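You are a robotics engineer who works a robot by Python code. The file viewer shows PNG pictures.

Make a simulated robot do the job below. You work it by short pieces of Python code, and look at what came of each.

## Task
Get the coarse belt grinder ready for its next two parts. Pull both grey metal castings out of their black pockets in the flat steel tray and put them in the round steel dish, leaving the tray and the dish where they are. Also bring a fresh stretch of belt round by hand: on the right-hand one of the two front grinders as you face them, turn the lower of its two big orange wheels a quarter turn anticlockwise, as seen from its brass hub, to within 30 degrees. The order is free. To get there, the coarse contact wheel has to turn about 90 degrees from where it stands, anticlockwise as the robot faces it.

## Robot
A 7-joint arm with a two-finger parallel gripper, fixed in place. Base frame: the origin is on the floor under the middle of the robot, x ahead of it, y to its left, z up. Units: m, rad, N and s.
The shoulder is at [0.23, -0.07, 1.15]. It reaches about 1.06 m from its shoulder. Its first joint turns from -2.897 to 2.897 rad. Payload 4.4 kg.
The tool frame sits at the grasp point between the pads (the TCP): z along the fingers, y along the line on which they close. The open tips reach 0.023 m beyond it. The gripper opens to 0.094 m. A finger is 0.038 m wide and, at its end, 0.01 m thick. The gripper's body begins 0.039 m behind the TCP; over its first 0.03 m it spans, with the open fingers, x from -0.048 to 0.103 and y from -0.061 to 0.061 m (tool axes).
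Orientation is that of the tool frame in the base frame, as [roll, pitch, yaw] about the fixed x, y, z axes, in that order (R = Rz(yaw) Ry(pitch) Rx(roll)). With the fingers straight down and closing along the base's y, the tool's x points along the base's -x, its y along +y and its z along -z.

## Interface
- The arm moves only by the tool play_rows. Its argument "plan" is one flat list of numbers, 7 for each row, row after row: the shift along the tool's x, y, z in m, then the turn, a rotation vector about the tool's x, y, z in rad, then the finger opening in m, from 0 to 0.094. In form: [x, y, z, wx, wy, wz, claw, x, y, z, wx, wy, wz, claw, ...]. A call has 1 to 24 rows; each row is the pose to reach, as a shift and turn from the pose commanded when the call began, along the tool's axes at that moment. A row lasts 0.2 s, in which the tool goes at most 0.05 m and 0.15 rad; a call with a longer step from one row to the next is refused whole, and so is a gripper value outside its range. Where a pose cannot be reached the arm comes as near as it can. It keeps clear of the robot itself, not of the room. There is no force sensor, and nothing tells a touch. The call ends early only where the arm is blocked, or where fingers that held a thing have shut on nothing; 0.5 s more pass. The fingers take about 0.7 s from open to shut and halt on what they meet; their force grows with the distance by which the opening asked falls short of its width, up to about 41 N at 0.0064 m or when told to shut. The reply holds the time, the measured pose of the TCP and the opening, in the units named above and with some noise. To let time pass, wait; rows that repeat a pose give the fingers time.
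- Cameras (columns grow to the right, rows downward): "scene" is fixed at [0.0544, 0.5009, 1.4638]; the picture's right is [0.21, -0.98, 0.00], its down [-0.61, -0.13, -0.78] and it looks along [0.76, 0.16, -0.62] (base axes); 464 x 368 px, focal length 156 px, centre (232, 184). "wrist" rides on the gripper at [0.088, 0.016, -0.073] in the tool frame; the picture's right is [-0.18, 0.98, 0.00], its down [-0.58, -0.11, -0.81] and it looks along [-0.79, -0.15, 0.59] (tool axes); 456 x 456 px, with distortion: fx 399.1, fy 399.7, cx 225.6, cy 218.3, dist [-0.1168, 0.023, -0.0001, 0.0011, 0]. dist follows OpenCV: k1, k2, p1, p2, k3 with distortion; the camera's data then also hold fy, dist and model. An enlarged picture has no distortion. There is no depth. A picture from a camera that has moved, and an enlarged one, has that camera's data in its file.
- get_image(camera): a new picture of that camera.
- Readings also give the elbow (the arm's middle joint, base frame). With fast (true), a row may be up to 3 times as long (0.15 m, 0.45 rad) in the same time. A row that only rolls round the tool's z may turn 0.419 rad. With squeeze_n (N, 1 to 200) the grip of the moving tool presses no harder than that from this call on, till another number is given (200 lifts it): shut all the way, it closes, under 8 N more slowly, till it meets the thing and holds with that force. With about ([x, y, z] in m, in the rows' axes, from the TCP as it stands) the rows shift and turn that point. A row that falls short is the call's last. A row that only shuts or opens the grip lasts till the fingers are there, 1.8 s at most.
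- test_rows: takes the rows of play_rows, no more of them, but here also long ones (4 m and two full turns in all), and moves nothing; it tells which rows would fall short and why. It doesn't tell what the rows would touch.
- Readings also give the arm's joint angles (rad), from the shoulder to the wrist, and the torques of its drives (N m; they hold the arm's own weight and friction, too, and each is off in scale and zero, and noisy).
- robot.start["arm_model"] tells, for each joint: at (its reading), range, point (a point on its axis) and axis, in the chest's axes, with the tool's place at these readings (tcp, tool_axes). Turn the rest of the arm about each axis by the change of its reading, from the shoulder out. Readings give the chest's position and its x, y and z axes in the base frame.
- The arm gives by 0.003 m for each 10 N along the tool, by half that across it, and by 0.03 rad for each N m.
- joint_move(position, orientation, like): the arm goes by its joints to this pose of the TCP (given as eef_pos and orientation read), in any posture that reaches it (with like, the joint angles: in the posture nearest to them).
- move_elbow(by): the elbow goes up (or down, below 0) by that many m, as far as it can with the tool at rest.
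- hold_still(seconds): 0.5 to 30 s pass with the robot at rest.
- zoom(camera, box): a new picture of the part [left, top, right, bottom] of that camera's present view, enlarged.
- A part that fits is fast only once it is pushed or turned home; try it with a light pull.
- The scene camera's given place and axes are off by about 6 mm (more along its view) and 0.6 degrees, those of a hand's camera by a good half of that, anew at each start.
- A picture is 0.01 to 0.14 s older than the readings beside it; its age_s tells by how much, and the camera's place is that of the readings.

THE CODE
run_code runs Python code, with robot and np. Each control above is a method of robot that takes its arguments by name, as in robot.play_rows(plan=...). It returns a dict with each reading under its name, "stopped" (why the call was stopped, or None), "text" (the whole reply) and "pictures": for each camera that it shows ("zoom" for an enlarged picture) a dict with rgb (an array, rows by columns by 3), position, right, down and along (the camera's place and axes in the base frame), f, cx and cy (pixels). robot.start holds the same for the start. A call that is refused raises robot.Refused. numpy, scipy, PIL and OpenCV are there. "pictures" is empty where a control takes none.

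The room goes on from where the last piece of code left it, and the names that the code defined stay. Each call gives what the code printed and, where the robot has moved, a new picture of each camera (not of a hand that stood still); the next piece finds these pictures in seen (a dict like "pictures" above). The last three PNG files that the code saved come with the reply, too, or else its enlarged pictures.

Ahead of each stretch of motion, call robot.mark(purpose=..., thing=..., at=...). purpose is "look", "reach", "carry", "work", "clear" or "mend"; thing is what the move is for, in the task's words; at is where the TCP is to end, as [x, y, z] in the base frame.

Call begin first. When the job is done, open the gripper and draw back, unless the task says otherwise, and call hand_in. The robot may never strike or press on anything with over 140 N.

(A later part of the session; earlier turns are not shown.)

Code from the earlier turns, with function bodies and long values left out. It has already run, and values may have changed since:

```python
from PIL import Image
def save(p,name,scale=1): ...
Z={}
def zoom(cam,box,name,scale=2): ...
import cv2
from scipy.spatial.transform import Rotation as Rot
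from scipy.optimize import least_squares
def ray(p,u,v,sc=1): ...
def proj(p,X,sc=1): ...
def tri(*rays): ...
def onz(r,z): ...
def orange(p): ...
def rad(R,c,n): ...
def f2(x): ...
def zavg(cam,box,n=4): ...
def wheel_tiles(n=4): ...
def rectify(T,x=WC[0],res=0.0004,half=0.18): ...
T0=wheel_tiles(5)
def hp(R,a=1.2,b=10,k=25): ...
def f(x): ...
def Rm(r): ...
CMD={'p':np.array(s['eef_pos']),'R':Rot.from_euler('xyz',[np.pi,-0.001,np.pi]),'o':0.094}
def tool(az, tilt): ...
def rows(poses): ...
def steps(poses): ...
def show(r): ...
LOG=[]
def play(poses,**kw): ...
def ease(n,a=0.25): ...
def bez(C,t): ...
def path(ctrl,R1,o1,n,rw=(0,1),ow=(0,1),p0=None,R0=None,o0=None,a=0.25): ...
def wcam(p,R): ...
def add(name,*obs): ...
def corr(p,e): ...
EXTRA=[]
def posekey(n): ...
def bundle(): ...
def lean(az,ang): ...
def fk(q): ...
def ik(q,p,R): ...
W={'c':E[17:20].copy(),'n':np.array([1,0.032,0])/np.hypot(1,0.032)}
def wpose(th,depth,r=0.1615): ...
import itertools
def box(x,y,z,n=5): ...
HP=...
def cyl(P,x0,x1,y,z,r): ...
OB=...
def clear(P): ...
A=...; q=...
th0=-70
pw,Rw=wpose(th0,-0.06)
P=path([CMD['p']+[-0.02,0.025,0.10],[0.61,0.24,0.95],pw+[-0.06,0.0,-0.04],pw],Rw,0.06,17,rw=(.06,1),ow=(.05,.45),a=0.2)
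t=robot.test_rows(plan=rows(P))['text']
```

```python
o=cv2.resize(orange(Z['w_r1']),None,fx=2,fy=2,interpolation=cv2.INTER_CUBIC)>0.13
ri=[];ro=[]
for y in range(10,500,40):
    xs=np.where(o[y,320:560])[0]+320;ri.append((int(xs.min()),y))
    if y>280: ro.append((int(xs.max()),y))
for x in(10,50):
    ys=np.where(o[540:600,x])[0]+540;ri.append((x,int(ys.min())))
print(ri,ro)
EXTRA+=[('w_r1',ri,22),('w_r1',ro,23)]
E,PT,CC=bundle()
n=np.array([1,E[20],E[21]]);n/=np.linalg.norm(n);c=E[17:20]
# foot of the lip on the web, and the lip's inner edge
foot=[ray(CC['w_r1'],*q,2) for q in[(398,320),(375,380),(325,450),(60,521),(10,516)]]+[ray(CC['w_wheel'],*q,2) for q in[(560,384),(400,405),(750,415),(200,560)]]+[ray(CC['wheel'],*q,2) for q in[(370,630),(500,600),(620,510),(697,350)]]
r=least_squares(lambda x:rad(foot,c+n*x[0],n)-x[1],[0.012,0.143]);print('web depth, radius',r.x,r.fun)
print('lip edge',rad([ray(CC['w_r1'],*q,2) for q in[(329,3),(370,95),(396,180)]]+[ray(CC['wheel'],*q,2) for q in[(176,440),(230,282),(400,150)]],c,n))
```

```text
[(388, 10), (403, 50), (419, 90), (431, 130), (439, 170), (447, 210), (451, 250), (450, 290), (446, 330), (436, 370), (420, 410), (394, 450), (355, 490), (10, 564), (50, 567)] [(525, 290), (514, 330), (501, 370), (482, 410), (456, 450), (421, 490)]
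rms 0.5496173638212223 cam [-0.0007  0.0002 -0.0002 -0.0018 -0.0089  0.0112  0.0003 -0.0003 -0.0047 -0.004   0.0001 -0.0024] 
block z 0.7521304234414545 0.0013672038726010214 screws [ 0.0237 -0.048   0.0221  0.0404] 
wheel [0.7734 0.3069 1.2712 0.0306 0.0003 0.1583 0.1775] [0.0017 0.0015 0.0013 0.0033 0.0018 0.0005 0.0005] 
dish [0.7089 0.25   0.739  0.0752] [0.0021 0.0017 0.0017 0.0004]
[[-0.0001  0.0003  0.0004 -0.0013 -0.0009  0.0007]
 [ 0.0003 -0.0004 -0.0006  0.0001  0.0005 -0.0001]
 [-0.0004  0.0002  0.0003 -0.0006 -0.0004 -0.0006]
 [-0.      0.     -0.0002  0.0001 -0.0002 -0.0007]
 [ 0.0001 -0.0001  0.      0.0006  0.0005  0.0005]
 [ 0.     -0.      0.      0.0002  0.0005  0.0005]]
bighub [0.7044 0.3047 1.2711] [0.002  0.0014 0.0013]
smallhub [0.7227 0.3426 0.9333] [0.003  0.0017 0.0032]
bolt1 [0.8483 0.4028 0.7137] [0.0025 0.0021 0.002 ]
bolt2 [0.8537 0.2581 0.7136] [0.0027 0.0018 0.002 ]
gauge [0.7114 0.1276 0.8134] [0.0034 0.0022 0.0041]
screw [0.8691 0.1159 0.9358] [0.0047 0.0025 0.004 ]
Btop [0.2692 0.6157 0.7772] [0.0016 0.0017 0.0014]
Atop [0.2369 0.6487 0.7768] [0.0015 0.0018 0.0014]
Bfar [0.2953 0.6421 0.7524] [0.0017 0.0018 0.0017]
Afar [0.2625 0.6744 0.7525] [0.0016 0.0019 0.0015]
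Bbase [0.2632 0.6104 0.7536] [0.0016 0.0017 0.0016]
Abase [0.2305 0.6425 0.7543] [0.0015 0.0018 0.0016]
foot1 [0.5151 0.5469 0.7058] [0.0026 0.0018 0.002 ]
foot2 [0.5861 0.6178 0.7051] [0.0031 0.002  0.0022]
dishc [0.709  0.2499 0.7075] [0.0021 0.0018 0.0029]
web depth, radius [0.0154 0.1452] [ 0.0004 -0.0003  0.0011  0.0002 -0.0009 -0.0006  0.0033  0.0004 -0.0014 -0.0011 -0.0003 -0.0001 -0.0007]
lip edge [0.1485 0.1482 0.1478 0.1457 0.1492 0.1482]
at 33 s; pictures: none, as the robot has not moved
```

```python
W={'c':E[17:20].copy(),'n':np.array([1,0.031,0])/np.hypot(1,0.031)}
T1=wheel_tiles(4)
pg,Rw=wpose(th0,0.012)
robot.mark(purpose='reach',thing='lower big orange wheel of the right-hand grinder',at=pg.tolist())
r=play(path([pg],Rw,0.054,6,a=0.5))
if r['stopped'] is None and abs((np.array(r['eef_pos'])-pg)@W['n'])<0.003:
    r=play([(pg,Rw,0.0)])
zoom('wrist',[50,0,400,300],'w_r2')
zoom('scene',[290,125,360,185],'s_r2')
```

```text
{'stopped': None, 'time_s': 34.9, 'eef_pos': [0.7626, 0.2515, 1.1212], 'orientation': [-1.571, -0.351, -1.54], 'opening': 0.0542, 'joint angles': [-1.325, 0.782, -0.73, 2.201, -2.382, 1.025, 1.379], 'joint torques': [-0.37, -32.31, -9.41, -4.11, 0.05, 0.98, 0.01], 'elbow': [0.3436, 0.2634, 1.457]}
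err [-0.0015  0.0002  0.0018] [-0.0019  0.0001 -0.0003]
{'stopped': None, 'time_s': 35.7, 'eef_pos': [0.7625, 0.2499, 1.1193], 'orientation': [-1.574, -0.35, -1.539], 'opening': 0.0324, 'joint angles': [-1.321, 0.782, -0.728, 2.203, -2.384, 1.025, 1.382], 'joint torques': [-1.51, -35.73, -10.92, -5.66, -0.18, 2.19, 0.26], 'elbow': [0.3443, 0.2631, 1.4581]}
err [-0.0016 -0.0014 -0.0001] [-0.001   0.003  -0.0003]
w_r2 (456, 456, 3) {'f': 490.1, 'cx': 229.3, 'cy': 318.5}
s_r2 (368, 464, 3) {'f': 953.7, 'cx': -338.4, 'cy': 361.9}
at 36 s; pictures: scene, wrist, w_r2.png, s_r2.png
```

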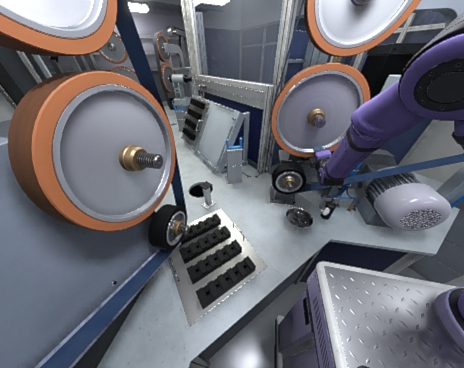

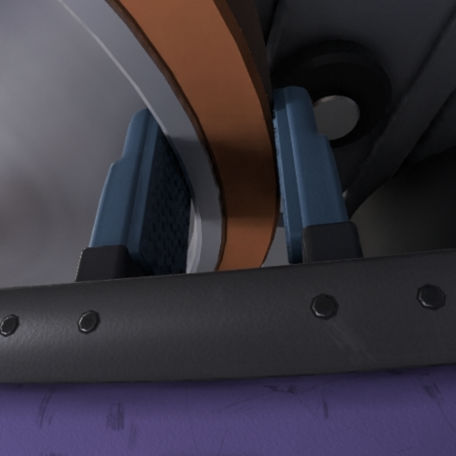

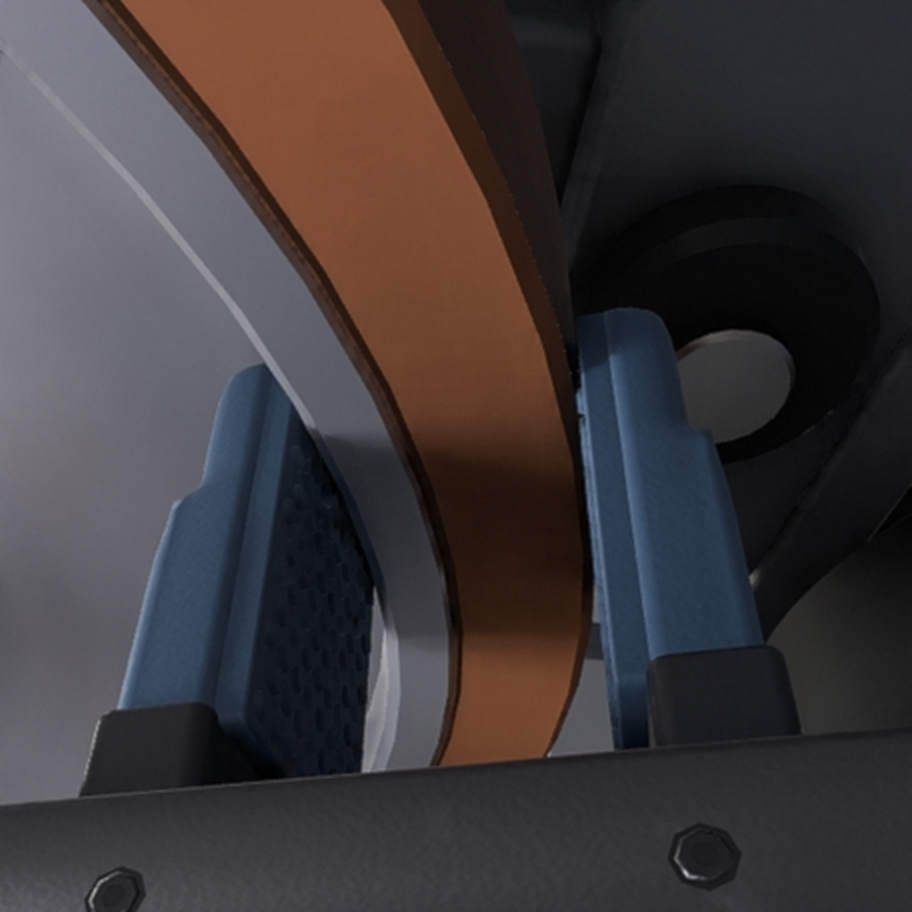

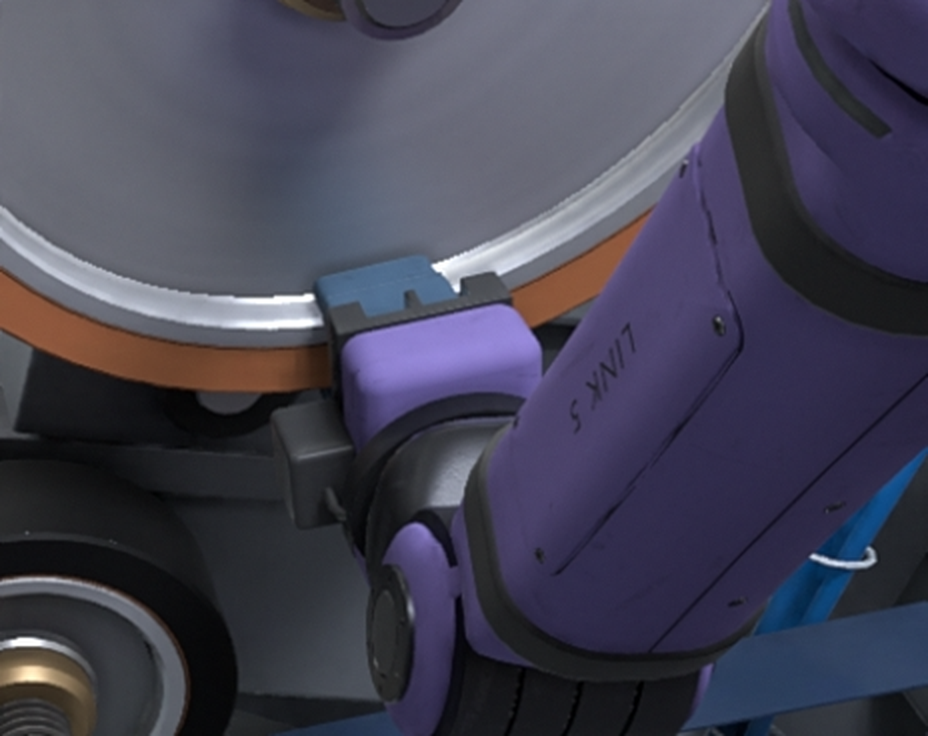

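```python
Z['w_tex0']=zavg('wrist',[110,0,290,180],6)
P=[(*wpose(th0+90*u,0.012,0.1618),0.0) for u in ease(20,0.25)]
t=robot.test_rows(plan=rows(P))['text'];print(steps(P),t)
if 'every row' in t:
    robot.mark(purpose='work',thing='lower big orange wheel of the right-hand grinder',at=P[-1][0].tolist())
    r=play(P)
    zoom('wrist',[50,0,400,300],'w_r3')
    zoom('scene',[262,55,402,195],'s_r3')
```

```text
(np.float64(0.015523299394624568), 0.09597811635031543) every row is in reach
{'stopped': None, 'time_s': 41.5, 'eef_pos': [0.7673, 0.156, 1.3264], 'orientation': [1.591, -1.215, 1.579], 'opening': 0.0324, 'joint angles': [-0.869, 0.154, -0.344, 2.251, -2.487, 0.906, -0.735], 'joint torques': [0.7, -23.79, -2.97, -9.57, -0.48, 1.55, 0.15], 'elbow': [0.3072, 0.0053, 1.6055]}
err [ 0.0002  0.0014 -0.0001] [-0.0069  0.0068 -0.0038]
w_r3 (456, 456, 3) {'f': 490.1, 'cx': 229.3, 'cy': 318.5}
s_r3 (368, 464, 3) {'f': 408.7, 'cx': -30.9, 'cy': 339.1}
at 42 s; pictures: scene, wrist, w_r3.png, s_r3.png
```

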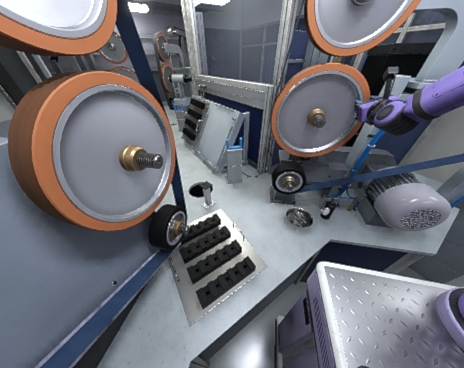

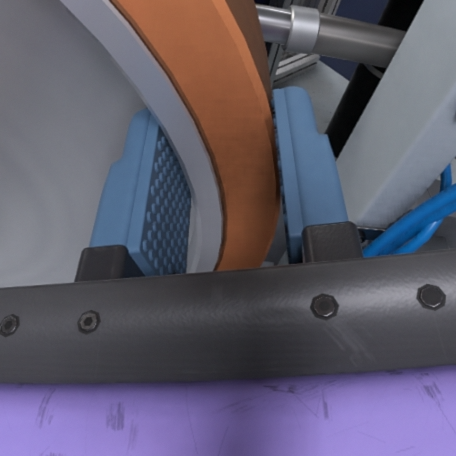

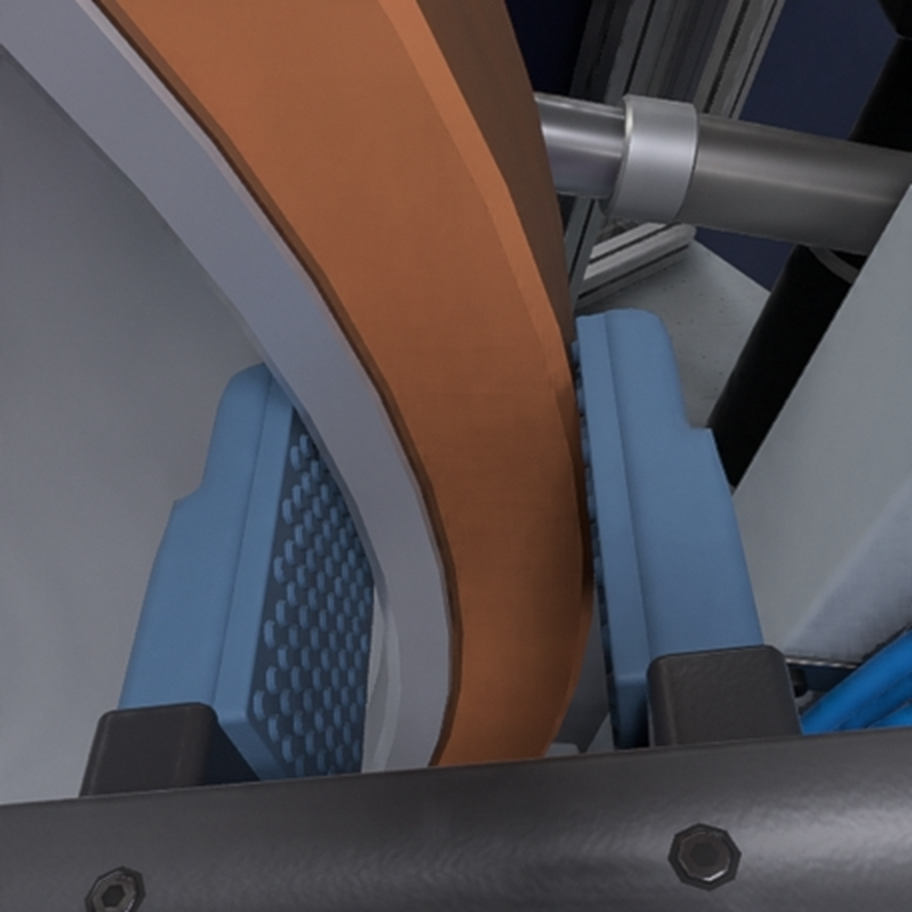

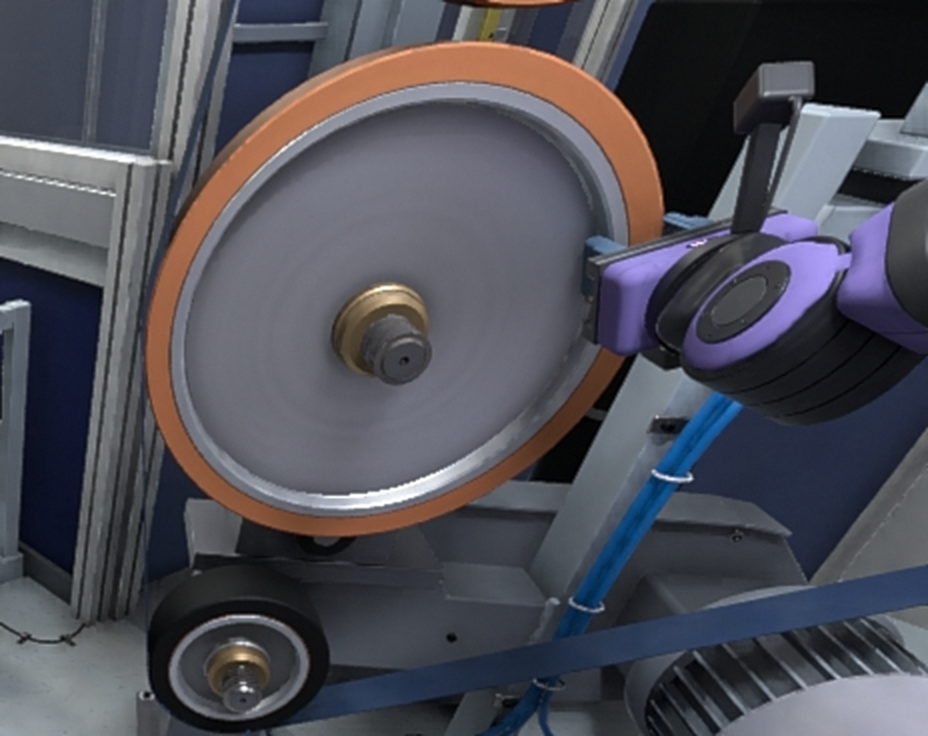

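```python
Z['w_tex1']=zavg('wrist',[110,0,290,180],6)
def grain(p):
    g=np.log(p['rgb'][...,0].astype(np.float32)+5);return cv2.GaussianBlur(g,(0,0),1.0)-cv2.GaussianBlur(g,(0,0),5)
g0,g1=grain(Z['w_tex0']),grain(Z['w_tex1'])
for (x,y) in[(170,80),(240,190),(300,300)]:
    tp=g0[y-35:y+35,x-35:x+35];m=cv2.matchTemplate(g1,tp,cv2.TM_CCOEFF_NORMED);_,mx,_,l=cv2.minMaxLoc(m);print((x,y),round(mx,2),l[0]+35-x,l[1]+35-y)
Image.fromarray((128+np.hstack([g0,g1])*6000).clip(0,255).astype(np.uint8)).save('grain.png')
T2=wheel_tiles(5);R2=rectify(T2);Image.fromarray(hp(R2)).save('r2hp.png')
```

```text
(170, 80) 0.3 -115 228
(240, 190) 0.25 159 -103
(300, 300) 0.41 -31 -33
at 42 s; pictures: grain.png, r2hp.png
```

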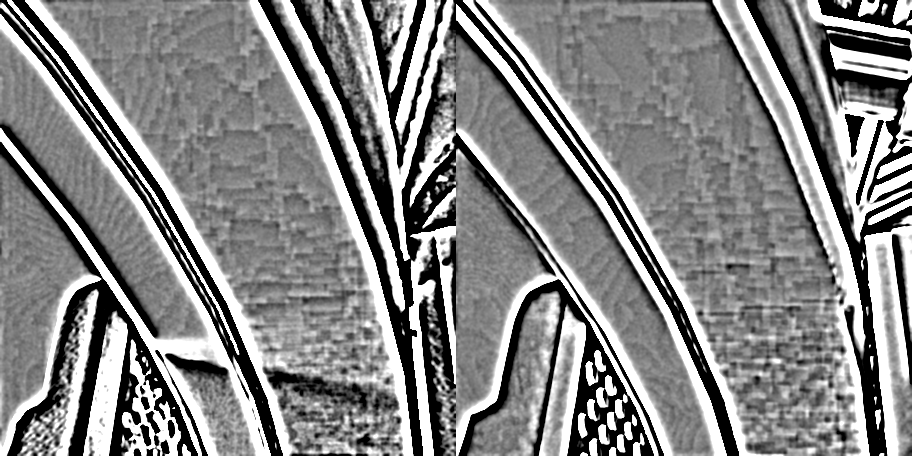

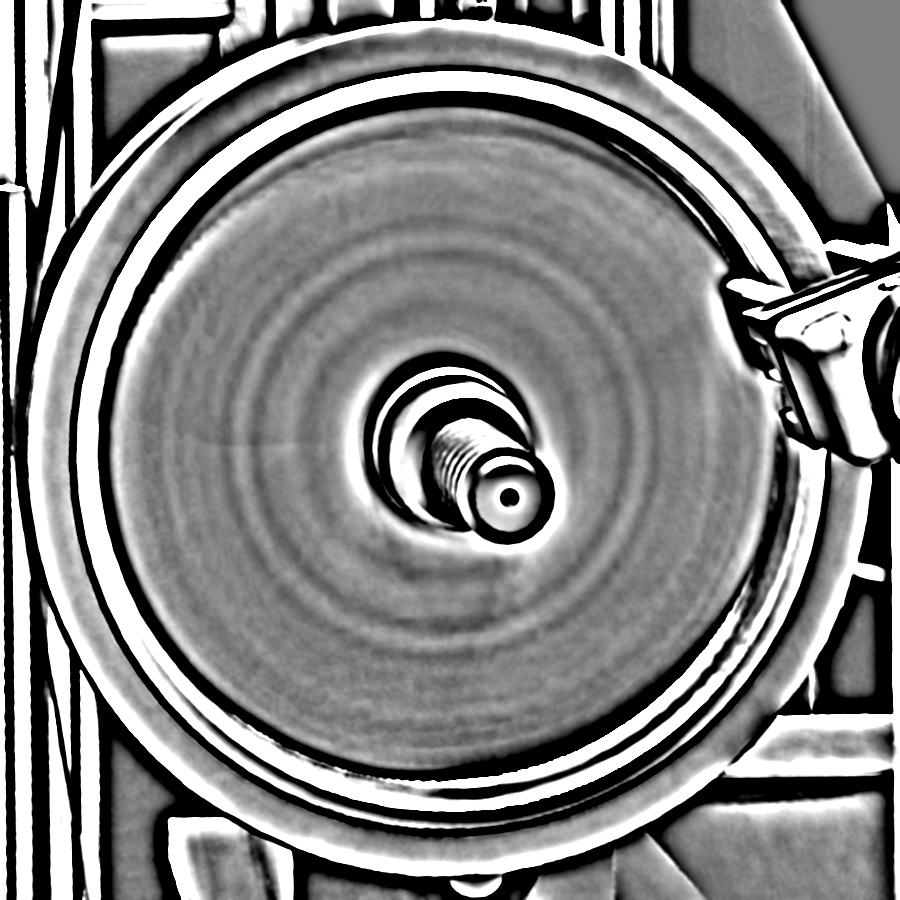

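```python
from scipy.ndimage import gaussian_filter as gf
def polar(T,r0,r1,dep,dr=0.0004):
    n=np.array([1,E[20],E[21]]);n/=np.linalg.norm(n);rt=np.cross(n,[0,0,1]);rt/=np.linalg.norm(rt);upv=np.cross(rt,n)
    rr_,th=np.meshgrid(np.arange(r0,r1,dr),np.radians(np.arange(0,360,0.25)),indexing='ij')
    P=E[17:20]+n*dep+(rr_*np.cos(th)).reshape(-1,1)*rt+(rr_*np.sin(th)).reshape(-1,1)*upv
    acc=np.zeros(th.shape);ws=np.zeros(th.shape)
    for p in T:
        uv=proj(corr(p,E),P).astype(np.float32).reshape(th.shape+(2,));h,w=p['rgb'].shape[:2]
        wt=np.clip(np.minimum(np.minimum(uv[...,0],w-1-uv[...,0]),np.minimum(uv[...,1],h-1-uv[...,1]))-2,0,60)
        acc+=cv2.remap(np.log(p['rgb']@[.299,.587,.114]+3).astype(np.float32),uv[...,0],uv[...,1],cv2.INTER_CUBIC)*wt;ws+=wt
    return acc/ws
def feat(g,sa=8):
    h=gf(g,(1.2,sa),mode=('nearest','wrap'))-gf(g,(5,sa),mode=('nearest','wrap'));h=h[10:-10];h-=np.median(h,axis=1,keepdims=True);c=3*np.median(np.abs(h));return h.clip(-c,c)
def turn(Ta,Tb):
    a,b=feat(polar(Ta,.062,.125,.0154)),feat(polar(Tb,.062,.125,.0154))
    c=np.fft.irfft((np.conj(np.fft.rfft(a,axis=1))*np.fft.rfft(b,axis=1)).sum(0))/np.sqrt((a*a).sum()*(b*b).sum())
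    print('peak',c.argmax()/4,c.max().round(3),'every 15 deg',c[::60].round(2));return a,b
turn(T0,T1);a,b=turn(T0,T2);turn(T1,T2)
im=np.vstack([a,np.zeros((6,1440))+1,np.roll(b,-360,1),np.zeros((6,1440))+1,b]);Image.fromarray((128+im/np.abs(a).max()*120).clip(0,255).astype(np.uint8)).resize((1000,800)).save('pol.png')
```

```text
peak 0.0 0.794 every 15 deg [ 0.79  0.31  0.21  0.11  0.04 -0.03 -0.11 -0.16 -0.15 -0.13 -0.09 -0.03 -0.05 -0.05 -0.12 -0.13 -0.18 -0.2  -0.15 -0.07  0.01  0.09  0.21  0.31]
peak 90.0 0.263 every 15 deg [ 0.19  0.11  0.06  0.    0.01  0.02  0.26 -0.09 -0.12 -0.18 -0.16 -0.11 -0.12 -0.11 -0.08 -0.02 -0.02  0.05  0.09  0.1   0.07  0.07  0.07  0.13]
peak 90.0 0.212 every 15 deg [ 0.18  0.1   0.05 -0.01 -0.01 -0.02  0.21 -0.11 -0.13 -0.16 -0.14 -0.11 -0.1  -0.07 -0.04 -0.   -0.02  0.06  0.08  0.12  0.08  0.05  0.07  0.13]
at 42 s; pictures: pol.png
```

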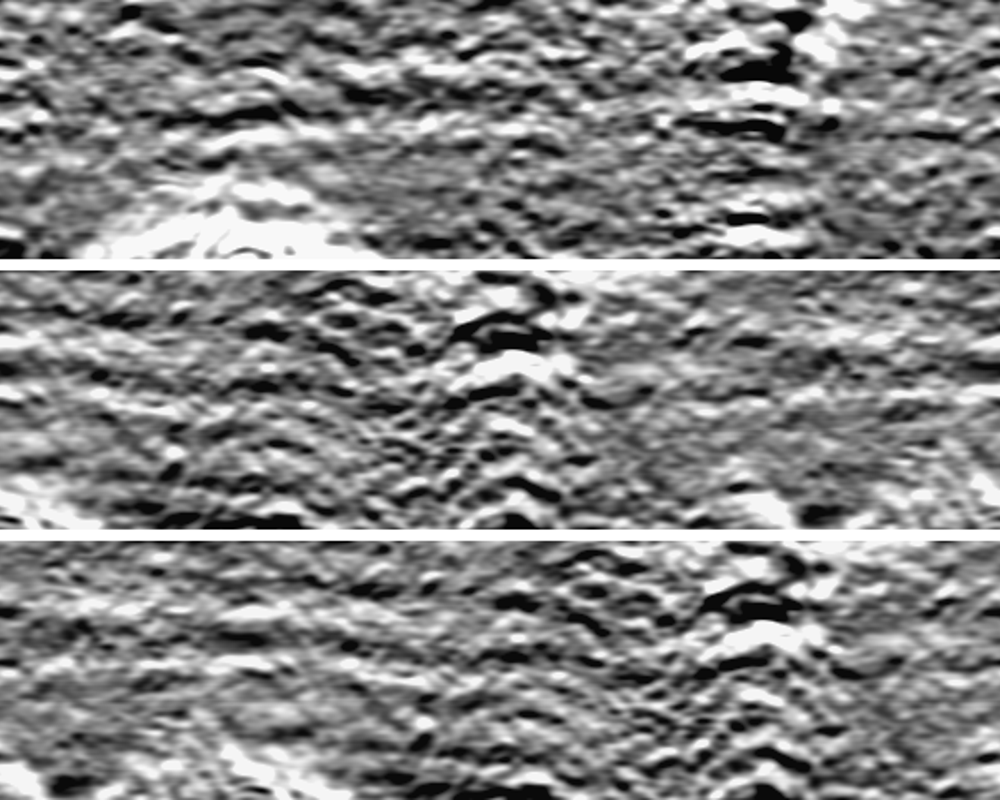

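```python
pe,Re=wpose(th0+90,-0.11);pe=pe+[0,0.02,0.02]
P=[(CMD['p'].copy(),CMD['R'],0.056)]+path([wpose(th0+90,-0.06)[0],pe],Re,0.094,6,ow=(.2,1),o0=0.056,a=0.45)
t=robot.test_rows(plan=rows(P))['text'];print(steps(P),t)
if 'every row' in t:
    robot.mark(purpose='clear',thing='lower big orange wheel of the right-hand grinder',at=pe.tolist())
    r=play(P)
    T3=wheel_tiles(5);turn(T0,T3);turn(T2,T3)
    zoom('scene',[155,195,285,325],'tray3')
    zoom('scene',[262,155,342,235],'s_d6')
```

```text
(np.float64(0.030612417843321065), 0.0) every row is in reach
{'stopped': None, 'time_s': 43.6, 'eef_pos': [0.6444, 0.1705, 1.3468], 'orientation': [1.576, -1.223, 1.594], 'opening': 0.094, 'joint angles': [-0.993, -0.054, -0.206, 2.431, -2.227, 1.051, -0.935], 'joint torques': [0.61, -12.83, -1.45, -9.2, -0.55, 0.75, 0.08], 'elbow': [0.2423, -0.0614, 1.6167]}
err [-0.0007 -0.0006  0.0004] [ 0.0012  0.0018 -0.0029]
peak 90.25 0.281 every 15 deg [ 0.22  0.11  0.07  0.02  0.03  0.01  0.28 -0.08 -0.1  -0.15 -0.16 -0.11 -0.12 -0.11 -0.12 -0.07 -0.09  0.    0.03  0.09  0.08  0.1   0.11  0.19]
peak 0.0 0.731 every 15 deg [ 0.73  0.22  0.14  0.05  0.05 -0.    0.01 -0.03 -0.09 -0.11 -0.13 -0.1  -0.07 -0.07 -0.12 -0.11 -0.17 -0.11 -0.08 -0.04 -0.01  0.    0.09  0.21]
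tray3 (368, 464, 3) {'f': 440.2, 'cx': 266.0, 'cy': -31.1}
s_d6 (368, 464, 3) {'f': 715.3, 'cx': -90.0, 'cy': 133.4}
at 44 s; pictures: scene, wrist, tray3.png, s_d6.png
```

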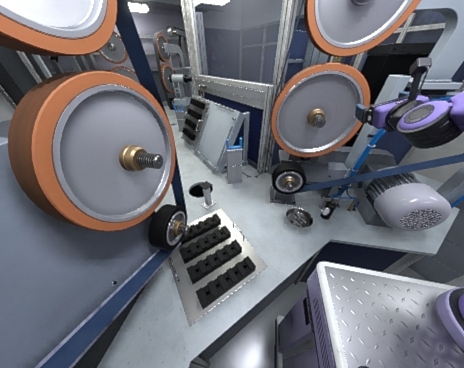

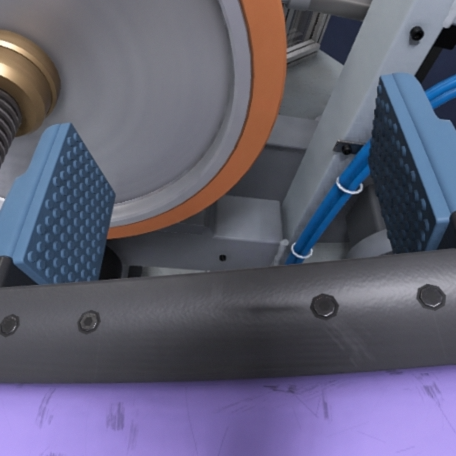

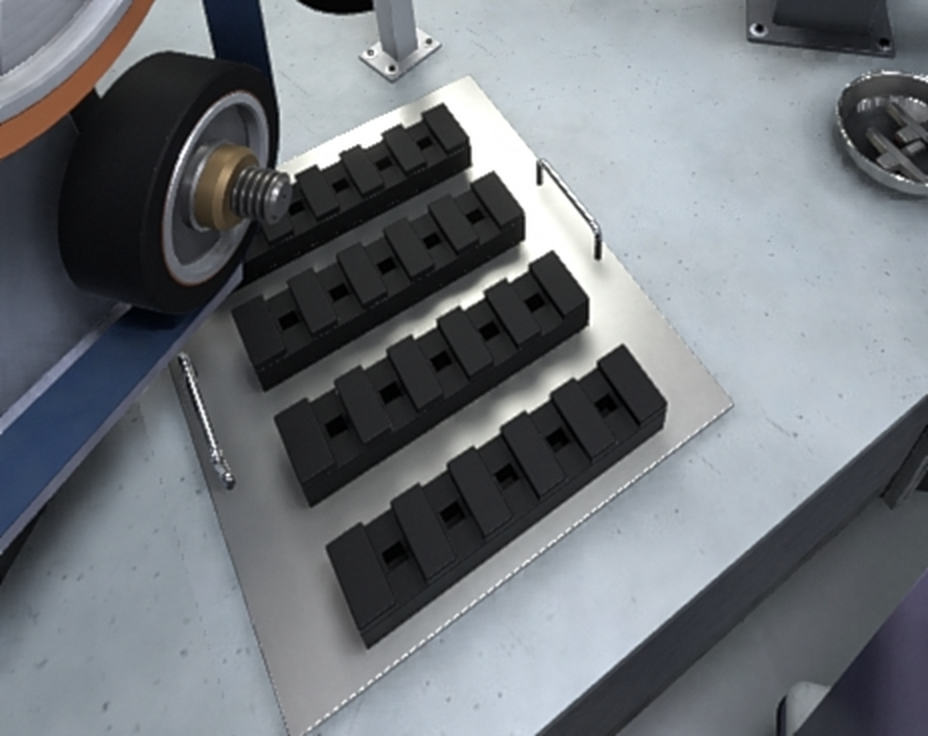

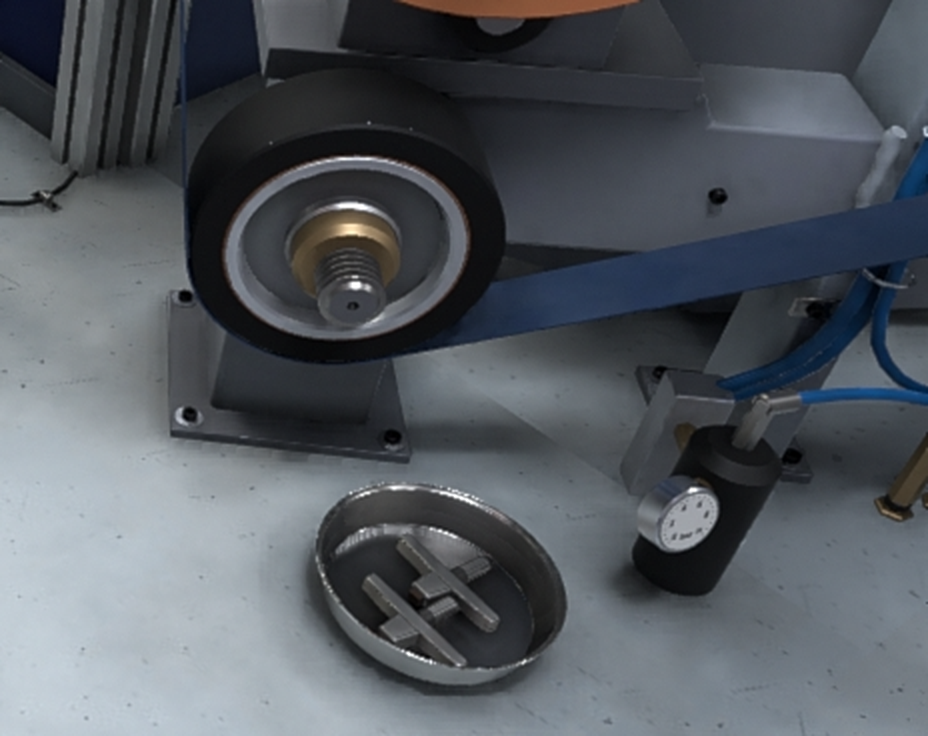

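Request:
hand_in()

```text
Handed in.
```

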